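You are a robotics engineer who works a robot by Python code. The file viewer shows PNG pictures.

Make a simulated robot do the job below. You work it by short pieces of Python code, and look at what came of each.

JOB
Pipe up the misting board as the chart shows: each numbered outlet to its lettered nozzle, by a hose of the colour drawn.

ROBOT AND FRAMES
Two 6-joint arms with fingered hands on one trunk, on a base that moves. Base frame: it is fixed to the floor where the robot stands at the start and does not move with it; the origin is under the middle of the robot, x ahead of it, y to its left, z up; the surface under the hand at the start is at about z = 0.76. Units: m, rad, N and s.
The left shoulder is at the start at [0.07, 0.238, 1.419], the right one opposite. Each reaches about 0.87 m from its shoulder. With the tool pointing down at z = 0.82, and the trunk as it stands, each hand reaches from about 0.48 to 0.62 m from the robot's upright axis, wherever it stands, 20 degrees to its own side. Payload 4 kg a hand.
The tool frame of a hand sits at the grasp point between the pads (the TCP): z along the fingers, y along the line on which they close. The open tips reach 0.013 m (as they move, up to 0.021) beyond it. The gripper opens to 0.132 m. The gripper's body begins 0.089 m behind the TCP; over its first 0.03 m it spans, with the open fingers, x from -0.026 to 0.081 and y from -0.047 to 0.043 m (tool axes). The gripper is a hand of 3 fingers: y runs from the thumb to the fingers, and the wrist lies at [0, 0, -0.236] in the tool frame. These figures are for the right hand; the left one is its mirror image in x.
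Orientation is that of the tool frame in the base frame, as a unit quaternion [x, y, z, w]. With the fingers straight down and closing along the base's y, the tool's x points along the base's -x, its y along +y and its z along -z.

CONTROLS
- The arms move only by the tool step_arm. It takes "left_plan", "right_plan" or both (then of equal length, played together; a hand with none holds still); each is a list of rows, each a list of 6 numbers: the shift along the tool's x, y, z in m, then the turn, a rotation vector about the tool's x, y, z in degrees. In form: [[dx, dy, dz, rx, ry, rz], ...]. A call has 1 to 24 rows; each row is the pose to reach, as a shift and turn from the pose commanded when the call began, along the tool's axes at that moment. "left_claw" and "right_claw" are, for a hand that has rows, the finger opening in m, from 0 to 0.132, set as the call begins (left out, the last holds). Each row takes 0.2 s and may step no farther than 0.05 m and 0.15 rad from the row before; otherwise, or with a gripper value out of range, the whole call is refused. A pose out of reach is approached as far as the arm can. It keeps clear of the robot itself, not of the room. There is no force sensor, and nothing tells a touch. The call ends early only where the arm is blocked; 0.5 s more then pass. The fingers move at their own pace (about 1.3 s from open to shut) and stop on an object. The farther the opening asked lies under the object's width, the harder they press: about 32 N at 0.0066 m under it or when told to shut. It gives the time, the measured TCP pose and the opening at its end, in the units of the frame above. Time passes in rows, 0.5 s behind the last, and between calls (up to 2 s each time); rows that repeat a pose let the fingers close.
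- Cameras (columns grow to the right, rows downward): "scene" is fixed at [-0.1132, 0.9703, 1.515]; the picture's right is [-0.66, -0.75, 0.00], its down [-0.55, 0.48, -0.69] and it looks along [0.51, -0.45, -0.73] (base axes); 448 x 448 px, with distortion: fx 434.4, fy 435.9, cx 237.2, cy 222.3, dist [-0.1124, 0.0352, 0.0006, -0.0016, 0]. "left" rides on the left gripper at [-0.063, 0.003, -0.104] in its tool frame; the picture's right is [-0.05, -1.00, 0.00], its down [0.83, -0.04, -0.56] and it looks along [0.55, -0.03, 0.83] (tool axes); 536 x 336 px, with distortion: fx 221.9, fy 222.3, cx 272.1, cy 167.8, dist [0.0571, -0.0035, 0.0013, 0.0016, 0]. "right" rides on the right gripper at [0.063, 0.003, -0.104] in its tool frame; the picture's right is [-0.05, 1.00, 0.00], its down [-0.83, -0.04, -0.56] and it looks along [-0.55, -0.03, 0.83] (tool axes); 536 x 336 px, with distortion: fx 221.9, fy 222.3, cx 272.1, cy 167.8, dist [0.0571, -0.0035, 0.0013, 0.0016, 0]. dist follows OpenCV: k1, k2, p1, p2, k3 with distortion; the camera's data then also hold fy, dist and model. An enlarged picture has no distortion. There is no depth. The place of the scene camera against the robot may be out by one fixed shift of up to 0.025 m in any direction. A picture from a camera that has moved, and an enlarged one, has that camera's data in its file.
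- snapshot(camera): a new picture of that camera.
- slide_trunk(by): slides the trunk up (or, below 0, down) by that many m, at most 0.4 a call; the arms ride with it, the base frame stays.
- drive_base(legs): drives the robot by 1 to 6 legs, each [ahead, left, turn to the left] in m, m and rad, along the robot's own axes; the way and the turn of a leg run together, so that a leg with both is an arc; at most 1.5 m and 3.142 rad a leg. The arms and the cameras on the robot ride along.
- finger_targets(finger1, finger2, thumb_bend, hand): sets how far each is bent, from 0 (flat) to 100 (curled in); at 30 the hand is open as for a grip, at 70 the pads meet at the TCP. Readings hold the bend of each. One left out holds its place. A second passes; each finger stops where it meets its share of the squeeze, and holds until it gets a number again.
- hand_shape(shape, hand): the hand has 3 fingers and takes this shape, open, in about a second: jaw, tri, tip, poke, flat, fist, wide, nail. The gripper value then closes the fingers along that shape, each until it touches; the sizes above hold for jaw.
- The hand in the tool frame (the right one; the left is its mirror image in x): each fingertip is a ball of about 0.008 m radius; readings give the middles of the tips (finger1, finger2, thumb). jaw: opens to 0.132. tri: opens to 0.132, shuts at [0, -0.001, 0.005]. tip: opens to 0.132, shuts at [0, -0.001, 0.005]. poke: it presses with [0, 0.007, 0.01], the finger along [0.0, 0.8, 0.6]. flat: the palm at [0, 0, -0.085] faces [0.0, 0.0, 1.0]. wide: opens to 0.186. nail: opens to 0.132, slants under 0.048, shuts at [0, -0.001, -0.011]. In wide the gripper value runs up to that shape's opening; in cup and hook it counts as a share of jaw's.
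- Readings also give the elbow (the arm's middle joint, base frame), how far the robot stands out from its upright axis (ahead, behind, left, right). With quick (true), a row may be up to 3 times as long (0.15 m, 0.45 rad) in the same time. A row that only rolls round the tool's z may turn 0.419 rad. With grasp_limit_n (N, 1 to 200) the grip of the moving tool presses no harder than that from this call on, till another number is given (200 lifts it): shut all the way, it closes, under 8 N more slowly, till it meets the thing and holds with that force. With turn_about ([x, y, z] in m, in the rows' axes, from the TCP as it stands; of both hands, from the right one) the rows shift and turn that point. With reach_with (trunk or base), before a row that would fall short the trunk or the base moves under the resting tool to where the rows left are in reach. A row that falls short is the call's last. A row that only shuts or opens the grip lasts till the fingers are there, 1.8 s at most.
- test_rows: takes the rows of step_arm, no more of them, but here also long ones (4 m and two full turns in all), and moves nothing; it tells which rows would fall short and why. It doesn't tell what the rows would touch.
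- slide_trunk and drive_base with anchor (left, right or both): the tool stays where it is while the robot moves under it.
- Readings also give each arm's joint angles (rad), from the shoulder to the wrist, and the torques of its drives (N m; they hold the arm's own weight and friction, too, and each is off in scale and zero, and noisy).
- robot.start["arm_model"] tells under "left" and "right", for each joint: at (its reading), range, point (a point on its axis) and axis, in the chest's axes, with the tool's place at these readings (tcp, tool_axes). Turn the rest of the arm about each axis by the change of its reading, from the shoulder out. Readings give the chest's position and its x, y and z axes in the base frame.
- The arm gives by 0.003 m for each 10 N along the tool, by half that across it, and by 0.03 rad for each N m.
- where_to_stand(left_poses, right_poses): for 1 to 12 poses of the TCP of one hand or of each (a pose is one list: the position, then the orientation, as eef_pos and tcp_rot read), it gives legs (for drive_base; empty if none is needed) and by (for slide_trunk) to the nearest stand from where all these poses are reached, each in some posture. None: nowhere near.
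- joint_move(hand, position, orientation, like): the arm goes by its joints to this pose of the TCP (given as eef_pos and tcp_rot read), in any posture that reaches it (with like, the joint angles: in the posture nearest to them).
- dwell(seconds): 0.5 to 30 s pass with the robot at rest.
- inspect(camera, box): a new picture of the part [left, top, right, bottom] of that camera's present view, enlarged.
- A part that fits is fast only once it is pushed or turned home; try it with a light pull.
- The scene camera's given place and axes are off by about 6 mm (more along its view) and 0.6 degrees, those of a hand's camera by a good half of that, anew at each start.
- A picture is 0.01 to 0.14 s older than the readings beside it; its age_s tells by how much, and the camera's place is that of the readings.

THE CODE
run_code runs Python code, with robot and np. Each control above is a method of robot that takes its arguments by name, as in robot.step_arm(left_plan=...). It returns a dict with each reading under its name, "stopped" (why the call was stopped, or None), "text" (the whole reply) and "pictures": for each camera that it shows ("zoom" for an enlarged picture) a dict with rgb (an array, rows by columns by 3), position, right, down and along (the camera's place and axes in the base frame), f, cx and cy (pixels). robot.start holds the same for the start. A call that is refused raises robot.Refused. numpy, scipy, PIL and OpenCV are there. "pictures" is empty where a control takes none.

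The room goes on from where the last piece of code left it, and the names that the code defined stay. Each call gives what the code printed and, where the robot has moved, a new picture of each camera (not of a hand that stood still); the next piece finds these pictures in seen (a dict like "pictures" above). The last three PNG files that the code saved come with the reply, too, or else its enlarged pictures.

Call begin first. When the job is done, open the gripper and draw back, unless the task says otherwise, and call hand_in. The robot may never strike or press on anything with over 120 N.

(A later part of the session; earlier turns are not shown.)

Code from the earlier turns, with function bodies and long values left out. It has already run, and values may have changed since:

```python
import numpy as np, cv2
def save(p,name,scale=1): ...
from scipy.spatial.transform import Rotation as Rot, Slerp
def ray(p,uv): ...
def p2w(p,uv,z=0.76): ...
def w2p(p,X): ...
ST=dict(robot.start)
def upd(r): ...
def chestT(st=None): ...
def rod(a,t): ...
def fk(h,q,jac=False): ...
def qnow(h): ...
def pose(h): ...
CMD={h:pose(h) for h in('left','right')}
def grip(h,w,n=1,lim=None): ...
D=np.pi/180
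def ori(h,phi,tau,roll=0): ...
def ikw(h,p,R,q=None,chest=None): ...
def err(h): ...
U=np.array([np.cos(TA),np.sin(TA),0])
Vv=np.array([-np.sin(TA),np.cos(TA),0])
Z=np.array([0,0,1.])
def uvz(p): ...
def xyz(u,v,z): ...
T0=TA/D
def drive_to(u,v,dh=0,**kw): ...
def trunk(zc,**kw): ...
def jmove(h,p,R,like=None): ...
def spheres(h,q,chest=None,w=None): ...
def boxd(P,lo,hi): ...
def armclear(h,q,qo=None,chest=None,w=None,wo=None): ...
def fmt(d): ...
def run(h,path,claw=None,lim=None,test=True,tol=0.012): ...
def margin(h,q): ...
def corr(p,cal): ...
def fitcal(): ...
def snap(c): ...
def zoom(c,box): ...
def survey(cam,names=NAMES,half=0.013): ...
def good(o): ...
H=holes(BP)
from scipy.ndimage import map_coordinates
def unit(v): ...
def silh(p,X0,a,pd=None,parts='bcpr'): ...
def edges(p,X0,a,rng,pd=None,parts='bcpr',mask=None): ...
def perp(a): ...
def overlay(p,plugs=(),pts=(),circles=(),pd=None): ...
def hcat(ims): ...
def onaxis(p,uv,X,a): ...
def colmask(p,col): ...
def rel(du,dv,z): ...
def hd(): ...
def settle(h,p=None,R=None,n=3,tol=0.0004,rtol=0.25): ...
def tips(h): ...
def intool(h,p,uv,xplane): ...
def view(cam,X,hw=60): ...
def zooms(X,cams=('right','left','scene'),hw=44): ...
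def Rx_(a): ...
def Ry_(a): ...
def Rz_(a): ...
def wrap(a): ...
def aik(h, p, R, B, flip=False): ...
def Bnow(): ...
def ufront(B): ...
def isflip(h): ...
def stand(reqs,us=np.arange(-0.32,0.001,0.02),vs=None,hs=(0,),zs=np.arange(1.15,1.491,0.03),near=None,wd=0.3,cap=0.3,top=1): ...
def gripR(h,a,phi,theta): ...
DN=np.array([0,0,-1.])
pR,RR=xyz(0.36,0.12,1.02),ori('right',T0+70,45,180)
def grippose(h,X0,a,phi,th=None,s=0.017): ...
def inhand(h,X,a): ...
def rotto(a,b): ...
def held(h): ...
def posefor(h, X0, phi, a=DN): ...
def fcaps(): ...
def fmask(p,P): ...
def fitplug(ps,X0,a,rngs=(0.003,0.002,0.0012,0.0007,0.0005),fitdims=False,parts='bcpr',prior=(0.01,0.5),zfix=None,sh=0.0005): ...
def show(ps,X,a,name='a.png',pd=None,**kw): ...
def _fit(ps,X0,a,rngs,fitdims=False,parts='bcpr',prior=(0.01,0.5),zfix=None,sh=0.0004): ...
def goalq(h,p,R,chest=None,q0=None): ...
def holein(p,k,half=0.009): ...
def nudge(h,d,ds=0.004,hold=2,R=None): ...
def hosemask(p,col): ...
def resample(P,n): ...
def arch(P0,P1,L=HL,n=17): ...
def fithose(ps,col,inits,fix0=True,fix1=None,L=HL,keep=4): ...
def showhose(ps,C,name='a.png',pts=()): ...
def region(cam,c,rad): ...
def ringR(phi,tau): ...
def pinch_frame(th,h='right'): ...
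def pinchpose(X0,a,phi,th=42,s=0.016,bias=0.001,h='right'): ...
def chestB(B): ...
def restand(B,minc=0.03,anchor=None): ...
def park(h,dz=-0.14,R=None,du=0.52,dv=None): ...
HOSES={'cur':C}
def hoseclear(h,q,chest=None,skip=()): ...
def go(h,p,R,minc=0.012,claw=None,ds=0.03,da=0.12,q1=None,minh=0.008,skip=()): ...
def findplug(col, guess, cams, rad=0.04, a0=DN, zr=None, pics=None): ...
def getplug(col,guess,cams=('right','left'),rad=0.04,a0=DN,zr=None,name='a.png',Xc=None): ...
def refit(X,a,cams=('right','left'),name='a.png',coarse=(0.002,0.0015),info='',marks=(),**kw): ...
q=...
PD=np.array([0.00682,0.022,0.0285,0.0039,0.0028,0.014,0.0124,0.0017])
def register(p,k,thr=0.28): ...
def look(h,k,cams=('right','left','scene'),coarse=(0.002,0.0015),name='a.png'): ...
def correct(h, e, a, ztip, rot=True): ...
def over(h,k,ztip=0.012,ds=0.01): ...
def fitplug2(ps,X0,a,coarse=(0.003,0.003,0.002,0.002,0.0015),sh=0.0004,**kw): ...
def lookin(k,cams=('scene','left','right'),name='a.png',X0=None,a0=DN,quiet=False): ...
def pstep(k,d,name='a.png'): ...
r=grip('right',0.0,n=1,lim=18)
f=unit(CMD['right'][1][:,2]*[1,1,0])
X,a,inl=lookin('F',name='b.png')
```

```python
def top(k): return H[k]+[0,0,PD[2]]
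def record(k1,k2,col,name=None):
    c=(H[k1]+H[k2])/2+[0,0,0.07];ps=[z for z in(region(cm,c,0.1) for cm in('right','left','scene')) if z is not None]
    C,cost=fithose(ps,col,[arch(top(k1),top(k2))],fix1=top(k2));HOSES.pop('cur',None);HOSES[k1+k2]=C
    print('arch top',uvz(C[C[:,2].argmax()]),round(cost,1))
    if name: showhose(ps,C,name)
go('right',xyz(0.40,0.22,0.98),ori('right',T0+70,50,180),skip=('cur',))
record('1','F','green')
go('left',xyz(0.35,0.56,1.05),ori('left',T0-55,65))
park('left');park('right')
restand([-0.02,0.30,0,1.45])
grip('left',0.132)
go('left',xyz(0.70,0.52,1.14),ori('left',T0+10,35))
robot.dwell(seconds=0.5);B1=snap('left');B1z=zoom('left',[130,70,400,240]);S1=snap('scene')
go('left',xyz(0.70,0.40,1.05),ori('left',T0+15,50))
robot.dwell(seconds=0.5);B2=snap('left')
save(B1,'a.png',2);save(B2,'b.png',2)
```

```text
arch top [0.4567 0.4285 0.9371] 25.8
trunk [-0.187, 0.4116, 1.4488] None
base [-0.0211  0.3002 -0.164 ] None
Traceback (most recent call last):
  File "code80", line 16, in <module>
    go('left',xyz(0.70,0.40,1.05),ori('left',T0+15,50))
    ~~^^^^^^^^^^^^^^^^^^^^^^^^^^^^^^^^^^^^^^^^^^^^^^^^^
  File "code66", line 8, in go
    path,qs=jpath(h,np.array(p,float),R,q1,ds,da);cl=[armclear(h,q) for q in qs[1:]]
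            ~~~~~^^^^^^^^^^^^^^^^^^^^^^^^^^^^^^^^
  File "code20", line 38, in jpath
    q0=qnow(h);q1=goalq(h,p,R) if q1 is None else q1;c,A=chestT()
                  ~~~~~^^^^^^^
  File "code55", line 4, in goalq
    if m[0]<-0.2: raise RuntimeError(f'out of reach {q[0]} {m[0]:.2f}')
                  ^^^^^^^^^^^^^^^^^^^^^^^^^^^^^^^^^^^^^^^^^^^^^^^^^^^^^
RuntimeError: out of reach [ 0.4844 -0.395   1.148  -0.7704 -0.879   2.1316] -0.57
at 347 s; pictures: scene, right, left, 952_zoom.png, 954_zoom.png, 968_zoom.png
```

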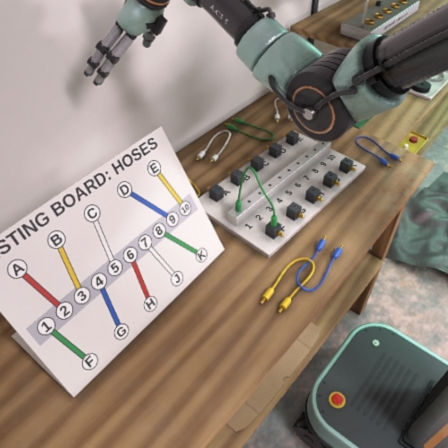

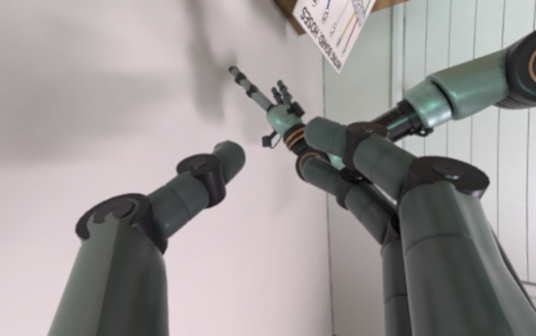

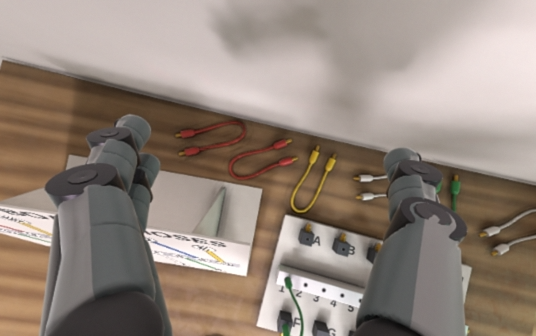

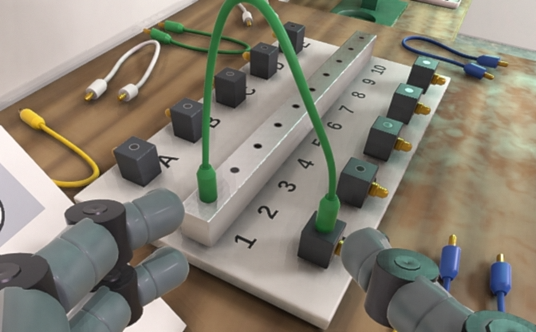

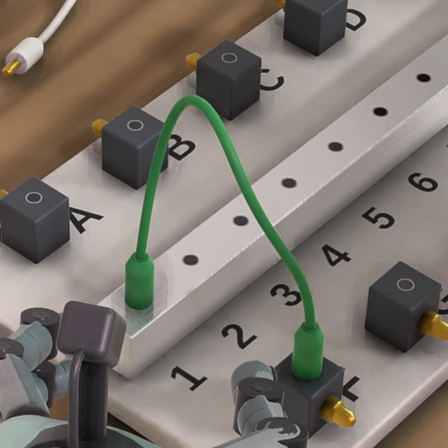

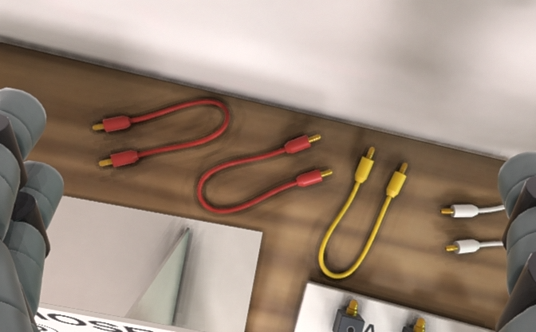

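```python
RB=snap('right');LB=snap('left');SB=snap('scene')
def samp(p,X):
    uv=w2p(p,X);g=cv2.GaussianBlur(p['rgb'].astype(np.float32).mean(2),(0,0),1.5);Hh,Ww=g.shape
    ok=(uv[:,0]>2)&(uv[:,0]<Ww-3)&(uv[:,1]>2)&(uv[:,1]<Hh-3);return map_coordinates(g,[uv[:,1],uv[:,0]],order=1),ok
uvs=np.array([(x,y) for x in range(190,340,4) for y in range(4,90,4)],float);rays=np.array([ray(LB,u)[1] for u in uvs]);o=LB['position']
for uw in np.arange(0.80,0.93,0.01):
    X=o+rays*((uw-o@U)/(rays@U))[:,None];a_,ok=samp(LB,X);out=[]
    for p in(RB,SB):
        b_,ok2=samp(p,X);m=ok&ok2;out.append(round(np.corrcoef(a_[m],b_[m])[0,1],3) if m.sum()>30 else None)
    print(round(uw,2),out)
def tableplug(p,uvface,uvend,z=0.768):
    Xf=p2w(p,uvface,z);Xe=p2w(p,uvend,z);a=unit(Xf-Xe);X,a,inl=fitplug2([p],Xf,a,zfix=z,coarse=(0.002,0.002));a=unit([a[0],a[1],0])
    print('uv',np.round(uvz(X),4),'az',round(np.arctan2(a@Vv,a@U)/D,1),inl);return X,a
pl=[tableplug(B1z,f_,e_) for f_,e_ in[((308,142),(284,149)),((321,176),(297,181)),((104,126),(131,122)),((112,161),(139,156)),((368,159),(358,183)),((401,173),(391,197))]]
print('foot',[uvz(p2w(B1z,u,0.765)) for u in[(262,232),(65,196)]],'gusset',uvz(p2w(B1z,(190,229),0.77)))
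save(overlay(B1z,pl),'a.png',2)
```

```text
0.8 [np.float64(0.614), np.float64(0.768)]
0.81 [np.float64(0.684), np.float64(0.84)]
0.82 [np.float64(0.612), np.float64(0.83)]
0.83 [np.float64(0.508), np.float64(0.768)]
0.84 [np.float64(0.488), np.float64(0.68)]
0.85 [np.float64(0.476), np.float64(0.608)]
0.86 [np.float64(0.44), np.float64(0.544)]
0.87 [np.float64(0.416), np.float64(0.462)]
0.88 [np.float64(0.407), np.float64(0.394)]
0.89 [np.float64(0.374), np.float64(0.312)]
0.9 [np.float64(0.331), np.float64(0.278)]
0.91 [np.float64(0.296), np.float64(0.181)]
0.92 [np.float64(0.254), np.float64(0.136)]
uv [0.7691 0.4951 0.768 ] az -56.9 ([(37, 57)], [])
uv [0.7338 0.473  0.7678] az -60.1 ([(45, 57)], [])
uv [0.7337 0.723  0.768 ] az 113.5 ([(49, 57)], [])
uv [0.6964 0.7061 0.7682] az 116.4 ([(44, 57)], [])
uv [0.7643 0.4234 0.768 ] az -9.6 ([(36, 57)], [])
uv [0.7557 0.3829 0.768 ] az -13.6 ([(48, 57)], [])
foot [array([0.6552, 0.5227, 0.765 ]), array([0.6453, 0.7493, 0.765 ])] gusset [0.6408 0.6026 0.77  ]
at 347 s; pictures: a.png
```

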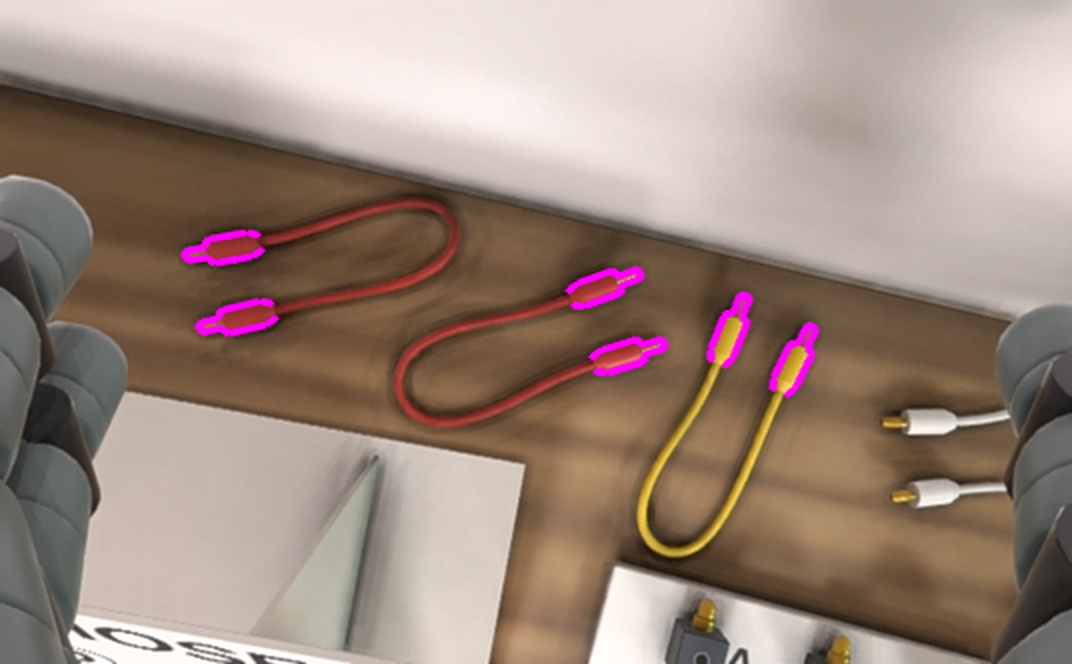

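```python
def envclear(P,r):
    Q=np.stack([P@U,P@Vv,P[:,2]],1)
    d=dict(table=boxd(Q,np.array([0.215,-1.2,0]),np.array([0.8,1.2,0.76]))-r,
      board=boxd(Q,np.array([0.36,0.05,0.76]),np.array([0.62,0.47,0.803]))-r, wall=0.808-Q[:,0]-r,
      shelf=boxd(Q,np.array([0.45,-1.2,0.76]),np.array([0.82,-0.17,1.25]))-r)
    a=np.array([0.445,0.76]);b=np.array([0.612,1.025]);t=np.clip(((Q[:,[0,2]]-a)@(b-a))/((b-a)@(b-a)),0,1)
    d2=np.linalg.norm(Q[:,[0,2]]-a-t[:,None]*(b-a),axis=1);dv=np.maximum(np.maximum(0.515-Q[:,1],Q[:,1]-0.95),0)
    d['chart']=np.minimum(np.hypot(d2,dv)-0.004,boxd(Q,np.array([0.5,0.595,0.76]),np.array([0.62,0.61,0.9])))-r
    return {k:float(v.min()) for k,v in d.items()}
def stand2(reqs,hs=(0,),us=np.arange(-0.2,0.001,0.02),vs=None,zs=np.arange(1.15,1.491,0.04),mmin=0.12,n=150,keys=('wall','chart','shelf'),top=3,w=0.03):
    vs=np.arange(-0.1,1.0,0.04) if vs is None else vs
    B=np.array(np.meshgrid(us,vs,hs,zs,indexing='ij')).reshape(4,-1).T;B=B[ufront(B)<=0.226];m=np.full(len(B),9.);qs=[]
    for h,p,R,fl in reqs:
        q,mm=aik(h,p,R,B,fl);m=np.minimum(m,mm);qs.append(q)
    idx=np.nonzero(m>mmin)[0]
    if len(idx)>n: idx=np.random.RandomState(0).choice(idx,n,replace=False)
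    out=[]
    for i in idx:
        c={k:9 for k in keys}
        for (h,p,R,fl),q in zip(reqs,qs):
            e=envclear(*spheres(h,q[i],chestB(B[i]),w))
            for k in keys:c[k]=min(c[k],e[k])
        out.append((min(m[i],0.3)*0.1+min(c.get('chart',1),0.04)+min(c.get('shelf',1),0.04)-abs(B[i,2])*2e-5,B[i],round(m[i],2),fmt(c),qs[0][i]))
    out.sort(key=lambda x:-x[0]);return [o[1:] for o in out[:top]]
def gripA(h,X,a,rev=False,z=0.775):
    az=np.arctan2(a[1],a[0])/D+(180 if rev else 0);p=X-0.0125*a;return np.array([p[0],p[1],z]),ori(h,az,0)
for nm,i in(('red1',1),('red2',3),('yellow1',5)):
    for h,hs,fl in(('left',(-105,-90,-75,-60),False),('right',(60,75,90,105),True),('right',(60,75,90,105),False)):
        for rev in(False,True):
            p,R=gripA(h,*pl[i],rev);o=stand2([(h,p,R,fl),(h,p+[0,0,0.12],R,fl)],hs,top=1);print(nm,h,fl,rev,o)
```

```text
red1 left False False [(array([ -0.08,   0.5 , -60.  ,   1.23]), np.float64(0.28), {'wall': 0.018, 'chart': -0.025, 'shelf': 0.576}, array([ 0.4136,  0.9269,  0.7743,  0.8286, -1.4586,  0.9558]))]
red1 left False True [(array([ -0.08,   0.5 , -60.  ,   1.23]), np.float64(0.28), {'wall': 0.018, 'chart': -0.025, 'shelf': 0.588}, array([ 0.4136,  0.9269,  0.7743,  0.8286, -1.4586, -2.1858]))]
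red1 right True False [(array([-0.02,  0.1 , 90.  ,  1.15]), np.float64(0.2), {'wall': 0.011, 'chart': 0.047, 'shelf': 0.317}, array([ 0.4449,  1.0983,  0.7462, -2.2079,  1.5614,  0.3364]))]
red1 right True True [(array([-0.02,  0.1 , 90.  ,  1.15]), np.float64(0.19), {'wall': 0.012, 'chart': 0.046, 'shelf': 0.317}, array([ 0.4449,  1.0983,  0.7462, -2.2079,  1.5614, -2.8052]))]
red1 right False False [(array([-0.02,  0.1 , 90.  ,  1.15]), np.float64(0.19), {'wall': 0.011, 'chart': 0.047, 'shelf': 0.317}, array([ 0.4449,  1.0983,  0.7462,  0.9337, -1.5614, -2.8052]))]
red1 right False True [(array([-0.02,  0.1 , 90.  ,  1.15]), np.float64(0.2), {'wall': 0.011, 'chart': 0.047, 'shelf': 0.317}, array([ 0.4449,  1.0983,  0.7462,  0.9337, -1.5614,  0.3364]))]
red2 left False False [(array([ -0.06,   0.94, -75.  ,   1.23]), np.float64(0.29), {'wall': 0.043, 'chart': -0.036, 'shelf': 0.8}, array([ 0.4257,  0.8933,  0.8181,  0.7929, -1.4818, -1.9353]))]
red2 left False True [(array([ -0.06,   0.94, -75.  ,   1.23]), np.float64(0.29), {'wall': 0.043, 'chart': -0.036, 'shelf': 0.786}, array([ 0.4257,  0.8933,  0.8181,  0.7929, -1.4818,  1.2063]))]
red2 right True False [(array([-0.02,  0.34, 90.  ,  1.27]), np.float64(0.12), {'wall': 0.037, 'chart': -0.026, 'shelf': 0.527}, array([ 0.2532,  0.9837,  0.6974, -2.158 ,  1.3179, -2.752 ]))]
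red2 right True True [(array([-0.06,  0.46, 75.  ,  1.23]), np.float64(0.31), {'wall': 0.038, 'chart': -0.032, 'shelf': 0.557}, array([ 0.3726,  0.9202,  0.8569, -2.3019,  1.4764,  0.2967]))]
red2 right False False [(array([-0.06,  0.46, 75.  ,  1.23]), np.float64(0.31), {'wall': 0.038, 'chart': -0.032, 'shelf': 0.557}, array([ 0.3726,  0.9202,  0.8569,  0.8397, -1.4764,  0.2967]))]
red2 right False True [(array([-0.02,  0.34, 90.  ,  1.27]), np.float64(0.12), {'wall': 0.037, 'chart': -0.026, 'shelf': 0.527}, array([ 0.2532,  0.9837,  0.6974,  0.9836, -1.3179, -2.752 ]))]
yellow1 left False False [(array([ -0.08,   0.34, -60.  ,   1.23]), np.float64(0.18), {'wall': -0.017, 'chart': 0.039, 'shelf': 0.49}, array([ 0.3866,  1.0046,  0.6457,  0.9161, -1.4   ,  1.6275]))]
yellow1 left False True [(array([ -0.08,   0.34, -60.  ,   1.23]), np.float64(0.18), {'wall': 0.002, 'chart': 0.039, 'shelf': 0.49}, array([ 0.3866,  1.0046,  0.6457,  0.9161, -1.4   , -1.5141]))]
yellow1 right True False [(array([-0.08,  0.38, 60.  ,  1.19]), np.float64(0.24), {'wall': -0.021, 'chart': 0.106, 'shelf': 0.347}, array([ 0.4702,  0.9803,  0.7649, -2.3067,  1.5264, -0.9297]))]
yellow1 right True True [(array([-0.08,  0.38, 60.  ,  1.19]), np.float64(0.24), {'wall': -0.003, 'chart': 0.106, 'shelf': 0.347}, array([ 0.4702,  0.9803,  0.7649, -2.3067,  1.5264,  2.2119]))]
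yellow1 right False False [(array([-0.08,  0.38, 60.  ,  1.19]), np.float64(0.24), {'wall': -0.022, 'chart': 0.106, 'shelf': 0.347}, array([ 0.4702,  0.9803,  0.7649,  0.8349, -1.5264,  2.2119]))]
yellow1 right False True [(array([-0.08,  0.38, 60.  ,  1.19]), np.float64(0.24), {'wall': -0.003, 'chart': 0.106, 'shelf': 0.347}, array([ 0.4702,  0.9803,  0.7649,  0.8349, -1.5264, -0.9297]))]
at 347 s; pictures: none, as the robot has not moved
```

```python
park('left',dz=-0.25);park('right',dz=-0.25,dv=-0.08)
ims=[]
for f1,f2,tb in[(63,80,63),(63,90,63),(63,100,63),(66,100,66),(70,100,70),(75,100,75),(63,40,63),(63,10,63)]:
    r=upd(robot.finger_targets(finger1=f1,finger2=f2,thumb_bend=tb,hand='right'));r=upd(robot.dwell(seconds=0.5));print(f1,f2,tb,r['right_bend'],r['right_fingertips'])
    if (f1,f2) in[(63,90),(63,100)]: ims+= [snap('right')['rgb'],view('left',pose('right')[0],90)['rgb'][:332]]
save(np.vstack([hcat(ims[:2]),hcat(ims[2:])]),'a.png')
```

```text
63 80 63 [63.0, 80.0, 63.0] [[0.0118, 0.0207, 0.0054], [-0.0117, -0.0077, -0.0077], [-0.0001, -0.0203, 0.0034]]
63 90 63 [63.0, 88.0, 63.0] [[0.0118, 0.0207, 0.0054], [-0.0121, -0.0168, -0.0219], [-0.0001, -0.0199, 0.0035]]
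Traceback (most recent call last):
  File "code83", line 6, in <module>
    if (f1,f2) in[(63,90),(63,100)]: ims+= [snap('right')['rgb'],view('left',pose('right')[0],90)['rgb'][:332]]
                                                                 ~~~~~~~~~~~~~~~~~~~~~~~~~~~~~~~~^^^^^^^
TypeError: 'NoneType' object is not subscriptable
at 356 s; pictures: scene, right, left
```

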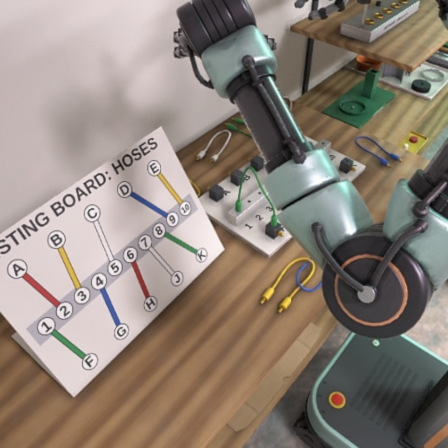

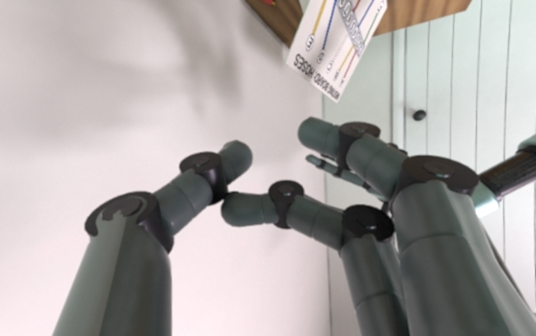

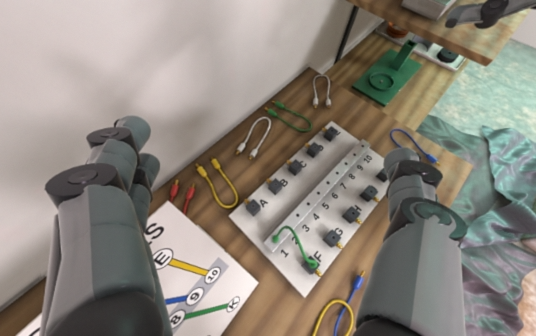

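```python
ims=[]
for f1,f2,tb in[(63,100,63),(66,100,66),(70,100,70),(75,100,75),(63,40,63),(63,10,63)]:
    r=upd(robot.finger_targets(finger1=f1,finger2=f2,thumb_bend=tb,hand='right'));r=upd(robot.dwell(seconds=0.5));print(f1,f2,tb,r['right_bend'],r['right_fingertips'])
    if (f1,f2) in[(63,100),(70,100),(63,10)]: ims+= [snap('right')]
save(hcat([i['rgb'] for i in ims]),'a.png');FP=ims
r=grip('right',0.03,n=2,lim=10);print(r['right_bend'])
```

```text
63 100 63 [63.0, 98.0, 63.0] [[0.0118, 0.0207, 0.0054], [-0.012, -0.0231, -0.041], [-0.0004, -0.0132, -0.0041]]
66 100 66 [66.0, 100.0, 67.0] [[0.0122, 0.0159, 0.0052], [-0.0123, -0.022, -0.0436], [0.0004, -0.0078, -0.0044]]
70 100 70 [70.0, 100.0, 71.0] [[0.0117, 0.0082, 0.0053], [-0.0123, -0.022, -0.0436], [0.0001, -0.0017, -0.0035]]
75 100 75 [71.0, 100.0, 74.0] [[0.012, 0.0071, 0.005], [-0.0117, -0.0207, -0.0446], [0.0002, 0.0007, -0.0046]]
63 40 63 [63.0, 82.0, 64.0] [[0.0121, 0.0205, 0.0056], [-0.0122, -0.0042, -0.0191], [0.0, -0.0114, -0.0034]]
63 10 63 [63.0, 61.0, 63.0] [[0.0121, 0.0205, 0.0056], [-0.0117, 0.0266, -0.0016], [-0.0002, -0.0205, 0.0038]]
[61.0, 61.0, 61.0]
at 367 s; pictures: scene, a.png
```

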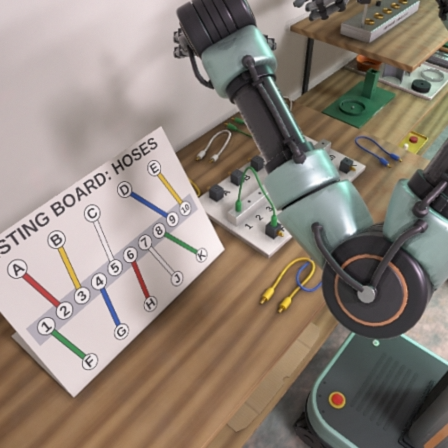

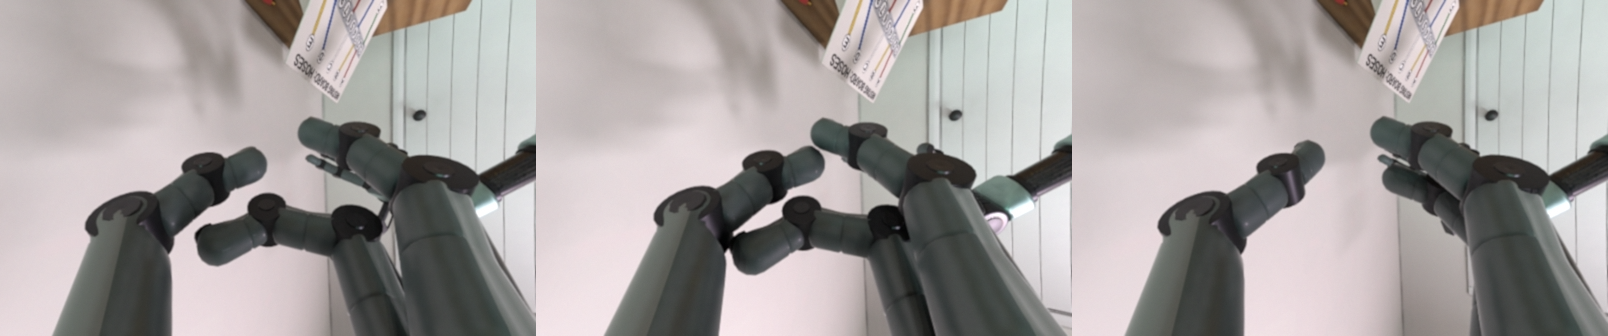

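```python
def f2frame(th,h='right'):
    sx=1 if h=='right' else -1;d=unit([-0.012*sx,0.0265,0.0005]);z=unit(np.array([0,0,1.])-d*d[2]);t=unit(np.cross(d,z)*sx)
    return np.cos(th*D)*z+np.sin(th*D)*t,np.sin(th*D)*z-np.cos(th*D)*t
def f2pose(X0,a,f,th=45,s=0.017,h='right'):
    ah,fh=f2frame(th,h);g=unit(f-(f@a)*a)
    R=np.stack([a,g,np.cross(a,g)],1)@np.stack([ah,fh,np.cross(ah,fh)],1).T
    return X0-s*a-R@np.array([-0.006*(1 if h=='right' else -1),-0.0003,0.0047]),R
def tablepinch(X0,a,th=45,skew=0,s=0.017,h='right',zc=0.7705):
    c=X0-s*a;c[2]=zc;a2=rod([0,0,1],skew*D)@a;return f2pose(c+s*a2,a2,DN,th,s,h)
print(f2frame(45))
def gripAroll(h,X,a,rev,roll):
    p,R=gripA(h,X,a,rev,z=0.7705);R=rod(a,roll*D)@R;return p-0.005*R[:,2],R
for rev in(False,True):
    p,R=gripAroll('right',*pl[1],rev,9);print(uvz(p-0.236*R[:,2]))
    for o in stand2([('right',p,R,True),('right',p+[0,0,0.12],R,True)],(30,45,60,75,90),top=2,keys=('wall','chart','shelf','board')):print('red1',rev,o)
for th,sk in((45,-20),(40,-25),(38,-15)):
    p,R=tablepinch(*pl[3],th,sk);print(uvz(p-0.236*R[:,2]),uvz(R[:,0]))
    for o in stand2([('right',p,R,True),('right',p+[0,0,0.04],R,True),('right',p+xyz(0,-0.15,0.05),R,True)],(30,45,60,75,90),top=2,keys=('wall','chart','shelf','board','table')):print('red2',th,sk,o,hoseclear('right',o[3],chestB(o[0])))
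for i in(4,5):
    p,R=tablepinch(*pl[i],50,0)
    for fl in(True,False):
        for o in stand2([('right',p,R,fl),('right',p+[0,0,0.1],R,fl)],(-30,-15,0,15,30,45,60),top=2,keys=('wall','chart','shelf','board','table')):print('yellow1',i,fl,o,hoseclear('right',o[3],chestB(o[0])))
```

```text
(array([0.6492, 0.2806, 0.707 ]), array([-0.6391, -0.3028,  0.707 ]))
[0.6949 0.465  1.0085]
red1 False (array([-0.06,  0.22, 75.  ,  1.19]), np.float64(0.31), {'wall': 0.029, 'chart': 0.031, 'shelf': 0.321, 'board': 0.041}, array([ 0.3506,  0.9675,  0.9857, -2.3065,  1.4136,  0.3192]))
red1 False (array([-0.08,  0.22, 75.  ,  1.19]), np.float64(0.33), {'wall': 0.029, 'chart': 0.031, 'shelf': 0.343, 'board': 0.041}, array([ 0.473 ,  0.9368,  0.8317, -2.3753,  1.3988,  0.2168]))
[0.6949 0.465  1.0085]
red1 True (array([-0.02,  0.06, 90.  ,  1.19]), np.float64(0.26), {'wall': 0.022, 'chart': 0.031, 'shelf': 0.276, 'board': 0.047}, array([ 0.4122,  1.0087,  0.79  , -2.3159,  1.3677, -2.7234]))
red1 True (array([-0.02,  0.06, 90.  ,  1.15]), np.float64(0.23), {'wall': 0.022, 'chart': 0.031, 'shelf': 0.277, 'board': 0.048}, array([ 0.3806,  1.0786,  0.8943, -2.2538,  1.4454, -2.6731]))
[0.7163 0.525  0.9446] [-0.4827  0.5988  0.6391]
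red2 45 -20 (array([-0.08,  0.54, 60.  ,  1.23]), np.float64(0.14), {'wall': 0.024, 'chart': -0.028, 'shelf': 0.431, 'board': 0.048, 'table': -0.0}, array([ 0.3883,  0.8751,  0.5962, -1.4823,  1.2069,  2.6589])) 0.040810939917715436
red2 45 -20 (array([-0.08,  0.58, 60.  ,  1.23]), np.float64(0.16), {'wall': 0.024, 'chart': -0.032, 'shelf': 0.467, 'board': 0.048, 'table': -0.0}, array([ 0.2825,  0.9369,  0.6186, -1.363 ,  1.2164,  2.6141])) 0.04847770226298688
[0.7022 0.51   0.9295] [-0.4272  0.5804  0.6933]
red2 40 -25 (array([-0.08,  0.54, 60.  ,  1.23]), np.float64(0.19), {'wall': 0.038, 'chart': -0.011, 'shelf': 0.419, 'board': 0.044, 'table': -0.0}, array([ 0.2622,  0.8918,  0.6829, -1.296 ,  1.1014,  2.6782])) 0.024123085964597845
red2 40 -25 (array([-0.08,  0.58, 60.  ,  1.23]), np.float64(0.21), {'wall': 0.038, 'chart': -0.015, 'shelf': 0.456, 'board': 0.044, 'table': -0.0}, array([ 0.1611,  0.9512,  0.6896, -1.1696,  1.1147,  2.6189])) 0.03270855632174726
[0.7347 0.5071 0.923 ] [-0.5166  0.4733  0.7135]
red2 38 -15 (array([-0.08,  0.46, 60.  ,  1.15]), np.float64(0.14), {'wall': 0.006, 'chart': -0.001, 'shelf': 0.366, 'board': 0.046, 'table': -0.001}, array([ 0.6009,  0.8364,  0.5962, -1.5546,  1.3271,  2.7142])) -0.019708711032153613
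yellow1 4 True (array([-0.1 ,  0.82, 30.  ,  1.15]), np.float64(0.31), {'wall': 0.035, 'chart': -0.004, 'shelf': 0.536, 'board': 0.04, 'table': -0.0}, array([ 0.306 ,  0.9739,  1.0025, -2.4472,  0.8656, -1.6784])) -0.014456814790987111
yellow1 4 True (array([-0.1 ,  0.78, 30.  ,  1.15]), np.float64(0.3), {'wall': 0.035, 'chart': -0.004, 'shelf': 0.519, 'board': 0.04, 'table': -0.0}, array([ 0.3152,  0.9196,  1.0915, -2.5563,  0.929 , -1.5851])) -0.026319826535734708
yellow1 4 False (array([-0.1 ,  0.74, 30.  ,  1.15]), np.float64(0.47), {'wall': 0.034, 'chart': -0.004, 'shelf': 0.499, 'board': 0.04, 'table': -0.0}, array([ 0.3429,  0.8505,  1.1557,  0.4784, -0.9941,  1.6181])) -0.03539365821311269
yellow1 4 False (array([-0.12,  0.74, 30.  ,  1.15]), np.float64(0.48), {'wall': 0.034, 'chart': -0.004, 'shelf': 0.524, 'board': 0.04, 'table': -0.0}, array([ 0.4592,  0.8026,  1.0228,  0.4445, -0.9696,  1.5314])) -0.03126662993994233
yellow1 5 True (array([-0.12,  0.82, 30.  ,  1.15]), np.float64(0.3), {'wall': 0.044, 'chart': 0.022, 'shelf': 0.499, 'board': 0.036, 'table': -0.001}, array([ 0.4432,  0.955 ,  0.8001, -2.4684,  0.831 , -1.7698])) -0.013590042543626769
yellow1 5 True (array([-0.1 ,  0.82, 30.  ,  1.19]), np.float64(0.31), {'wall': 0.044, 'chart': 0.022, 'shelf': 0.499, 'board': 0.036, 'table': -0.001}, array([ 0.323 ,  0.942 ,  0.834 , -2.4499,  0.7524, -1.7146])) -0.00406224673225435
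yellow1 5 False (array([-0.1 ,  0.74, 30.  ,  1.15]), np.float64(0.37), {'wall': 0.044, 'chart': 0.022, 'shelf': 0.479, 'board': 0.037, 'table': -0.0}, array([ 0.2851,  0.9187,  1.148 ,  0.5183, -0.9717,  1.6866])) -0.020958255103840803
yellow1 5 False (array([-0.06,  0.86, 15.  ,  1.15]), np.float64(0.37), {'wall': 0.045, 'chart': 0.022, 'shelf': 0.499, 'board': 0.036, 'table': -0.0}, array([ 0.6174,  0.696 ,  0.885 ,  0.465 , -0.9289,  1.2588])) -0.020688884678665306
at 367 s; pictures: none, as the robot has not moved
```

```python
def stand2(reqs,hs=(0,),us=np.arange(-0.24,0.001,0.02),vs=None,zs=np.arange(1.15,1.491,0.04),mmin=0.12,n=250,keys=('wall','chart','shelf'),top=3,w=0.03,cc=0.04,wd=0.0,skip=('cur',)):
    vs=np.arange(0.0,0.96,0.04) if vs is None else vs
    B=np.array(np.meshgrid(us,vs,hs,zs,indexing='ij')).reshape(4,-1).T;B=B[ufront(B)<=0.226];m=np.full(len(B),9.);qs=[]
    for h,p,R,fl in reqs:
        q,mm=aik(h,p,R,B,fl);m=np.minimum(m,mm);qs.append(q)
    idx=np.nonzero(m>mmin)[0]
    if len(idx)>n:
        o=idx[np.argsort(-m[idx])];idx=np.r_[o[:n//3],np.random.RandomState(0).choice(o[n//3:],n-n//3,replace=False)]
    out=[];Q=[resample(c,25) for k,c in HOSES.items() if k not in skip];Q=np.vstack(Q) if Q else np.zeros((1,3));B0=Bnow()
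    for i in idx:
        c={k:9 for k in keys};c['hose']=9;arm=9
        for (h,p,R,fl),q in zip(reqs,qs):
            P,r=spheres(h,q[i],chestB(B[i]),w);e=envclear(P,r);e2=envclear(P[16:],r[16:])
            dh=(np.linalg.norm(P[:,None]-Q[None],axis=2)-r[:,None]).min(1);c['hose']=min(c['hose'],dh.min());arm=min(arm,dh[16:].min(),*e2.values())
            for k in keys:c[k]=min(c[k],e[k])
        c['arm']=arm
        out.append((min(m[i],0.35)*0.1+min(arm,cc)-abs(B[i,2])*2e-5-wd*np.linalg.norm((B[i]-B0)*[1,1,0.005,0.5]),B[i],round(float(m[i]),2),{k:round(float(v),3) for k,v in c.items()},qs[0][i]))
    out.sort(key=lambda x:-x[0]);return [o[1:] for o in out[:top]]
for th,sk in((45,-25),(40,-25),(36,-25)):
    p,R=tablepinch(*pl[3],th,sk)
    for fl in(True,False):
        print('red2',th,sk,fl,stand2([('right',p,R,fl),('right',p+xyz(0,-0.1,0.04),R,fl)],(60,75,90,100,110),top=1,mmin=0.08,vs=np.arange(0.0,0.7,0.02),us=np.array([-0.09,-0.07,-0.05,-0.03,-0.011])))
for th,sk in((55,0),(55,20),(60,15)):
    p,R=tablepinch(*pl[5],th,sk)
    for fl in(True,False):
        print('yellow1',th,sk,fl,stand2([('right',p,R,fl),('right',p+[0,0,0.1],R,fl)],(-15,0,15,30,45,60,75,90),top=1))
```

```text
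red2 45 -25 True [(array([-0.05,  0.4 , 75.  ,  1.27]), 0.15, {'wall': 0.038, 'chart': -0.003, 'shelf': 0.392, 'hose': 0.067, 'arm': -0.003}, array([ 0.0402,  0.9372,  0.779 , -1.2101,  0.8455,  2.8438]))]
red2 45 -25 False [(array([-0.05,  0.24, 75.  ,  1.15]), 0.19, {'wall': 0.038, 'chart': 0.016, 'shelf': 0.283, 'hose': 0.024, 'arm': 0.016}, array([ 0.5527,  0.8231,  0.7812,  1.3162, -1.0288,  0.121 ]))]
red2 40 -25 True [(array([-0.05,  0.4 , 75.  ,  1.27]), 0.22, {'wall': 0.038, 'chart': 0.007, 'shelf': 0.387, 'hose': 0.06, 'arm': 0.007}, array([ 0.047 ,  0.9191,  0.7118, -1.0569,  0.8593,  2.6875]))]
red2 40 -25 False [(array([-0.05,  0.22, 75.  ,  1.15]), 0.21, {'wall': 0.037, 'chart': 0.028, 'shelf': 0.273, 'hose': 0.026, 'arm': 0.026}, array([ 0.603 ,  0.7883,  0.6876,  1.3941, -0.9736,  0.0052]))]
red2 36 -25 True [(array([-0.05,  0.32, 75.  ,  1.23]), 0.2, {'wall': 0.038, 'chart': 0.026, 'shelf': 0.327, 'hose': 0.039, 'arm': 0.026}, array([ 0.2531,  0.8636,  0.6938, -1.2318,  0.8673,  2.7959]))]
red2 36 -25 False [(array([-0.05,  0.26, 75.  ,  1.19]), 0.21, {'wall': 0.037, 'chart': 0.033, 'shelf': 0.288, 'hose': 0.032, 'arm': 0.032}, array([ 0.4348,  0.8205,  0.6847,  1.6778, -0.8943, -0.1889]))]
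yellow1 55 0 True [(array([-0.1 ,  0.68, 45.  ,  1.31]), 0.22, {'wall': 0.042, 'chart': 0.027, 'shelf': 0.453, 'hose': 0.042, 'arm': 0.042}, array([ 0.0791,  0.8938,  0.75  , -2.506 ,  0.6133, -1.39  ]))]
yellow1 55 0 False [(array([-0.08,  0.32, 60.  ,  1.27]), 0.54, {'wall': 0.041, 'chart': 0.027, 'shelf': 0.277, 'hose': 0.051, 'arm': 0.051}, array([ 0.1715,  0.7119,  1.1666,  0.1344, -1.1663,  2.3317]))]
yellow1 55 20 True [(array([-0.1 ,  0.56, 45.  ,  1.31]), 0.37, {'wall': 0.037, 'chart': 0.071, 'shelf': 0.361, 'hose': 0.055, 'arm': 0.055}, array([ 0.1077,  0.8118,  0.9123, -2.4748,  0.6403, -1.6802]))]
yellow1 55 20 False [(array([-0.08,  0.44, 30.  ,  1.19]), 0.58, {'wall': 0.037, 'chart': 0.071, 'shelf': 0.369, 'hose': 0.042, 'arm': 0.042}, array([ 0.5376,  0.345 ,  1.1794,  0.1061, -1.1552,  1.4568]))]
yellow1 60 15 True [(array([-0.14,  0.56, 45.  ,  1.23]), 0.36, {'wall': 0.037, 'chart': 0.062, 'shelf': 0.397, 'hose': 0.045, 'arm': 0.045}, array([ 0.3196,  0.8844,  0.8753, -2.4736,  0.9249, -1.6882]))]
yellow1 60 15 False [(array([-0.08,  0.44, 30.  ,  1.19]), 0.5, {'wall': 0.037, 'chart': 0.062, 'shelf': 0.384, 'hose': 0.041, 'arm': 0.041}, array([ 0.6252,  0.322 ,  1.0798,  0.0642, -1.239 ,  1.5159]))]
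at 367 s; pictures: none, as the robot has not moved
```

```python
grip('left',0.04,lim=10)
go('left',rel(0.45,0.24,1.30),ori('left',hd()-30,60))
pR,RR=rel(0.50,-0.26,1.30),ori('right',hd()+20,60,0)
q,m=aik('right',pR,RR,Bnow(),False);print(q,m,qnow('right'))
restand([-0.14,0.26,0,1.45])
pR=rel(0.50,-0.26,1.30);RR=ori('right',hd()+20,60,0)
jmove('right',pR,RR,q[0])
restand([-0.14,0.24,75,1.45])
restand([-0.055,0.24,75,1.21])
print(uvz(pose('right')[0]),uvz(pose('left')[0]),ST['stands out'])
```

```text
Traceback (most recent call last):
  File "code87", line 3, in <module>
    go('left',rel(0.45,0.24,1.30),ori('left',hd()-30,60))
    ~~^^^^^^^^^^^^^^^^^^^^^^^^^^^^^^^^^^^^^^^^^^^^^^^^^^^
  File "code66", line 8, in go
    path,qs=jpath(h,np.array(p,float),R,q1,ds,da);cl=[armclear(h,q) for q in qs[1:]]
            ~~~~~^^^^^^^^^^^^^^^^^^^^^^^^^^^^^^^^
  File "code20", line 38, in jpath
    q0=qnow(h);q1=goalq(h,p,R) if q1 is None else q1;c,A=chestT()
                  ~~~~~^^^^^^^
  File "code55", line 4, in goalq
    if m[0]<-0.2: raise RuntimeError(f'out of reach {q[0]} {m[0]:.2f}')
                  ^^^^^^^^^^^^^^^^^^^^^^^^^^^^^^^^^^^^^^^^^^^^^^^^^^^^^
RuntimeError: out of reach [-0.1518  1.5708  2.5947  0.6783 -0.6523  2.4902] -9.00
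at 370 s; pictures: scene, left
```

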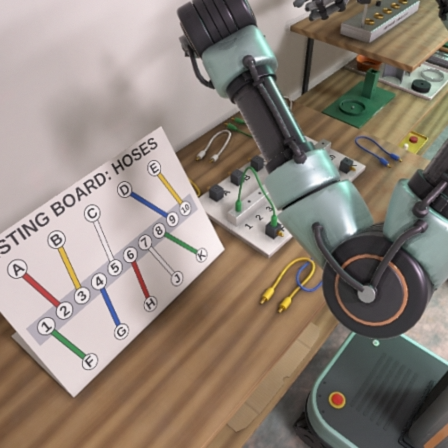

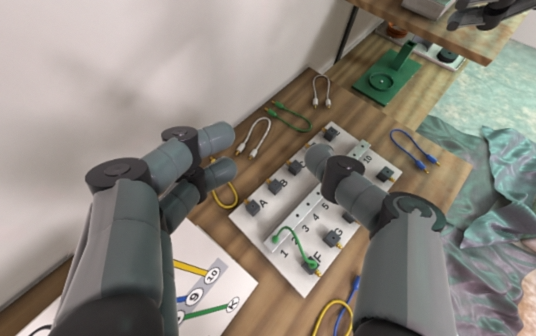

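```python
def fkw(h,q):
    c,A=chestT();p,R=fk(h,np.array(q,float));return c+A@p,A@R
def goq(h,q,**kw):
    p,R=fkw(h,q);return go(h,p,R,q1=np.array(q,float),**kw)
QL=[0.0,0.25,2.1,0.6,-0.7,1.0];QR=[0.15,0.2,2.0,0.4,-0.8,1.0]
print([uvz(fkw(h,q)[0]) for h,q in(('left',QL),('right',QR))],qnow('left'),qnow('right'))
goq('left',QL)
restand([-0.14,0.26,0,1.45])
jmove('right',*fkw('right',QR),np.array(QR))
restand([-0.14,0.24,75,1.45])
restand([-0.055,0.24,75,1.21])
print(uvz(pose('right')[0]),uvz(pose('left')[0]),ST['stands out'])
```

```text
[array([0.5875, 0.5012, 1.2308]), array([0.6321, 0.0656, 1.2367])] [ 0.056  0.503  2.161  1.115 -1.203  1.079] [ 0.209  0.133  2.04  -2.119  1.552  0.817]
base [-0.1376  0.2621  0.0652] None
jmove None (array([-0.0004,  0.0007,  0.001 ]), array([ 0.0821,  0.0456, -0.2986])) [ 0.138  0.218  2.019  0.4   -0.799  1.025]
base [-0.1273  0.2407 75.3518] None
base [-0.0548  0.2409 75.18  ] None
trunk [-0.0892, 0.232, 1.211] None
[0.3383 0.8089 1.0001] [-0.0961  0.8807  0.9937] [0.675, 0.26, 0.376, 0.365]
at 386 s; pictures: scene, right, left
```

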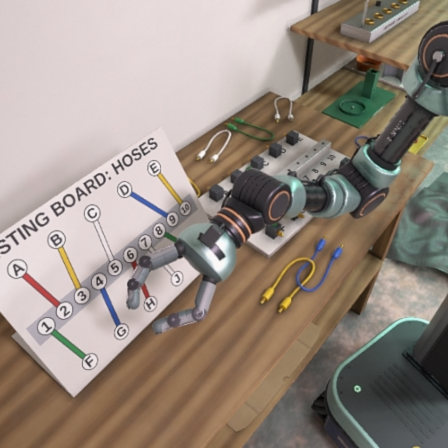

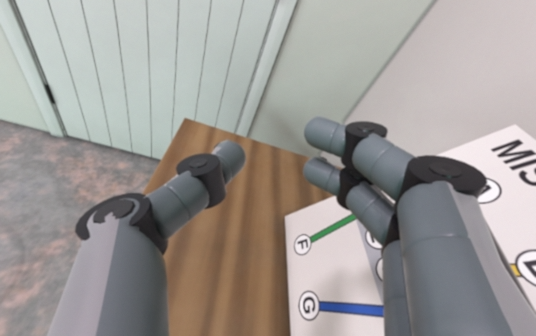

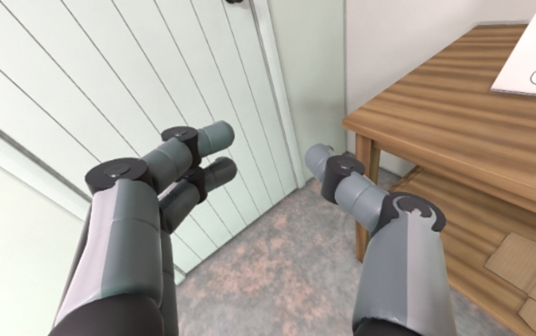

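```python
LOAD={'left':0,'right':0}
def allclear(h,q,Q,P2,r2,chest=None):
    P,r=spheres(h,q,chest);d=envclear(P,r)
    d['other']=float((np.linalg.norm(P[:,None]-P2[None],axis=2)-r[:,None]-r2[None]).min())
    d['hose']=float((np.linalg.norm(P[:,None]-Q[None],axis=2)-r[:,None]).min()-0.003)
    if LOAD[h]:
        Pl=P[2]-np.linspace(0.05,LOAD[h]-0.035,5)[:,None]*Z;rl=np.full(5,0.035);e=envclear(Pl,rl)
        d['load']=min(min(e.values()),float((np.linalg.norm(Pl[:,None]-Q[None],axis=2)-0.035).min()),float((np.linalg.norm(Pl[:,None]-P2[None],axis=2)-0.035-r2[None]).min()))
    return d
def hosepts(skip=()):
    Q=[resample(c,25) for k,c in HOSES.items() if k not in skip];return np.vstack(Q) if Q else np.zeros((1,3))
def plan(h,p,R,minc=0.02,skip=(),q1=None,tries=400):
    o='left' if h=='right' else 'right';P2,r2=spheres(o,qnow(o));Q=hosepts(skip);q0=qnow(h);q1=goalq(h,np.array(p,float),R) if q1 is None else q1
    cl=lambda q:min(allclear(h,q,Q,P2,r2).values())
    c0,c1=cl(q0),cl(q1)
    if c1<0.003: raise RuntimeError(f'goal clearance {fmt(allclear(h,q1,Q,P2,r2))}')
    W=np.array([0.6,0.6,0.45,0.2,0.25,0.06])
    def seg(a,b):
        n=int(np.abs((b-a)*W).sum()/0.025)+2
        for t in np.linspace(0,1,n)[1:][np.random.RandomState(0).permutation(n-1)]:
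            q=a+(b-a)*t;need=min(minc,c0-0.002+0.15*np.abs((q-q0)*W).sum(),c1-0.002+0.15*np.abs((q-q1)*W).sum())
            if cl(q)<need or (margin(h,q)<0.03 and 0.05<t<0.95):return False
        return True
    if seg(q0,q1):return [q0,q1]
    rs=np.random.RandomState(1);cands=[]
    for i in range(tries):
        t=rs.uniform(0.2,0.8);v=q0+(q1-q0)*t+rs.randn(6)*np.array([0.35,0.3,0.4,0.3,0.3,0.1])*rs.uniform(0.3,1.4)
        if margin(h,v)>0.1 and np.sign(v[4])==np.sign(q0[4]) and abs(v[4])>0.25 and v[2]>0.45: cands.append((np.linalg.norm((v-q0)*W)+np.linalg.norm((v-q1)*W),v))
    for _,v in sorted(cands,key=lambda x:x[0]):
        if cl(v)>minc and seg(q0,v) and seg(v,q1):return [q0,v,q1]
    raise RuntimeError('no path')
def travel(h,p,R,minc=0.02,ds=0.03,da=0.12,skip=(),q1=None):
    qs=plan(h,p,R,minc,skip,q1);path=[]
    for a,b in zip(qs,qs[1:]):
        n=2
        while True:
            ps=[fkw(h,a+(b-a)*k/n) for k in range(n+1)]
            if max(np.linalg.norm(x[0]-y[0]) for x,y in zip(ps,ps[1:]))<ds and max(Rot.from_matrix(x[1].T@y[1]).magnitude() for x,y in zip(ps,ps[1:]))<da:break
            n=int(n*1.3)+1
        path+=ps[1:]
    path[-1]=(np.array(p,float),R);return run(h,path)
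def restand(B,minc=0.025,anchor=None,skip=()):
    B=np.array(B,float);B0=Bnow();assert ufront(B[None])[0]<=0.232
    up=B[3]>B0[3];mid=np.r_[B0[:3],B[3]] if up else np.r_[B[:3],B0[3]];Q=hosepts(skip)
    free=[h for h in('left','right') if anchor not in(h,'both')];d={}
    for a_,b_ in((B0,mid),(mid,B)):
        for t in np.linspace(0,1,14)[1:]:
            Bt=a_+(b_-a_)*t;ch=chestB(Bt);assert ufront(Bt[None])[0]<=0.24,'base corner'
            for h in free:
                if a_ is B0 and up and t<0.5: continue
                for k,v in allclear(h,qnow(h),Q,np.full((1,3),9.),np.zeros(1),ch).items(): d[h+k]=min(d.get(h+k,9),v)
    if d and min(d.values())<minc: raise RuntimeError(f'restand clearance {fmt({k:v for k,v in d.items() if v<0.06})}')
    kw={'anchor':anchor} if anchor else {}
    def tr():
        if abs(B[3]-B0[3])>0.008: trunk(B[3],**kw)
    if up: tr()
    if np.linalg.norm((B-B0)[:2])>0.012 or abs(B[2]-B0[2])>1.5: drive_to(*B[:3],**kw)
    if not up: tr()
grip('right',0.026,lim=8)
p,R=gripAroll('right',*pl[1],True,9)
print(aik('right',p,R,Bnow()),aik('right',p+[0,0,0.06],R,Bnow()))
travel('right',xyz(0.58,0.36,0.98),ori('right',T0+100,35,0))
travel('right',p+[0,0,0.05],R)
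print(fmt(armclear('right',qnow('right'))))
def refit_table(X,a,h='right',name='a.png',z=0.768,cams=None):
    zs=[region(cm,X-0.008*a,0.03) for cm in(cams or [h])];X,a,inl=fitplug2(zs,X,a,zfix=z,coarse=(0.004,0.003,0.003,0.002))
    print('plug',np.round(uvz(X),4),'az',round(np.arctan2(a@Vv,a@U)/D,1),round(a[2],2),inl)
    if name:show(zs,X,a,name,pts=tips(h))
    return X,unit([a[0],a[1],0])
X,a=refit_table(*pl[1])
```

```text
(array([[ 0.2189,  1.0081,  1.0306,  0.9229, -1.3412,  0.3471]]), array([0.4419])) (array([[ 0.1751,  1.1368,  1.1597,  1.0405, -1.4217,  0.4244]]), array([0.3132]))
Traceback (most recent call last):
  File "code89", line 63, in <module>
    travel('right',xyz(0.58,0.36,0.98),ori('right',T0+100,35,0))
    ~~~~~~^^^^^^^^^^^^^^^^^^^^^^^^^^^^^^^^^^^^^^^^^^^^^^^^^^^^^^
  File "code89", line 34, in travel
    qs=plan(h,p,R,minc,skip,q1);path=[]
  File "code89", line 14, in plan
    o='left' if h=='right' else 'right';P2,r2=spheres(o,qnow(o));Q=hosepts(skip);q0=qnow(h);q1=goalq(h,np.array(p,float),R) if q1 is None else q1
                                                                                               ~~~~~^^^^^^^^^^^^^^^^^^^^^^^
  File "code55", line 4, in goalq
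    if m[0]<-0.2: raise RuntimeError(f'out of reach {q[0]} {m[0]:.2f}')
                  ^^^^^^^^^^^^^^^^^^^^^^^^^^^^^^^^^^^^^^^^^^^^^^^^^^^^^
RuntimeError: out of reach [-0.4201  1.5708  1.9256  1.4677 -0.5686  1.4889] -9.00
at 387 s; pictures: scene, right
```

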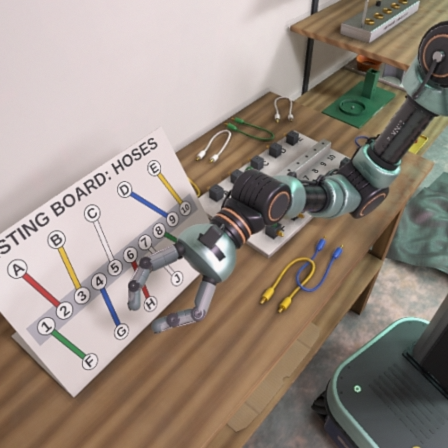

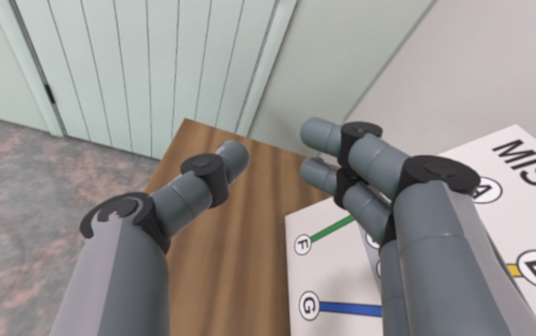

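```python
def qat(h,p,R,B):
    q,m=aik(h,p,R,np.array(B,float),isflip(h))
    if m[0]<0.02: raise RuntimeError(f'out of reach {q[0]} {m[0]:.2f}')
    return ikw(h,p,R,q[0],chestB(B))[0]
def travelq(h,q,**kw): return travel(h,*fkw(h,q),q1=np.array(q,float),**kw)
def elevator(h,p,R,B,zhi=1.48,**kw):
    q=qat(h,p,R,B);B0=Bnow()
    if B0[3]<zhi-0.01: restand(np.r_[B0[:3],zhi])
    travelq(h,q,**kw);restand(B)
    return go(h,p,R,minc=0.005)
elevator('right',p+[0,0,0.05],R,Bnow())
print(fmt(armclear('right',qnow('right'))))
def refit_table(X,a,h='right',name='a.png',z=0.768,cams=None):
    zs=[region(cm,X-0.008*a,0.03) for cm in(cams or [h])];X,a,inl=fitplug2(zs,X,a,zfix=z,coarse=(0.004,0.003,0.003,0.002))
    print('plug',np.round(uvz(X),4),'az',round(np.arctan2(a@Vv,a@U)/D,1),round(a[2],2),inl)
    if name:show(zs,X,a,name,pts=tips(h))
    return X,unit([a[0],a[1],0])
X,a=refit_table(*pl[1])
```

```text
trunk [-0.09, 0.2333, 1.4778] None
trunk [-0.0884, 0.2303, 1.2117] None
{'table': 0.05, 'board': 0.068, 'wall': 0.026, 'shelf': 0.316, 'chart': 0.034, 'other': 0.525}
plug [0.7336 0.4769 0.7683] az -59.8 -0.03 ([(54, 57)], [])
at 402 s; pictures: scene, right, a.png
```

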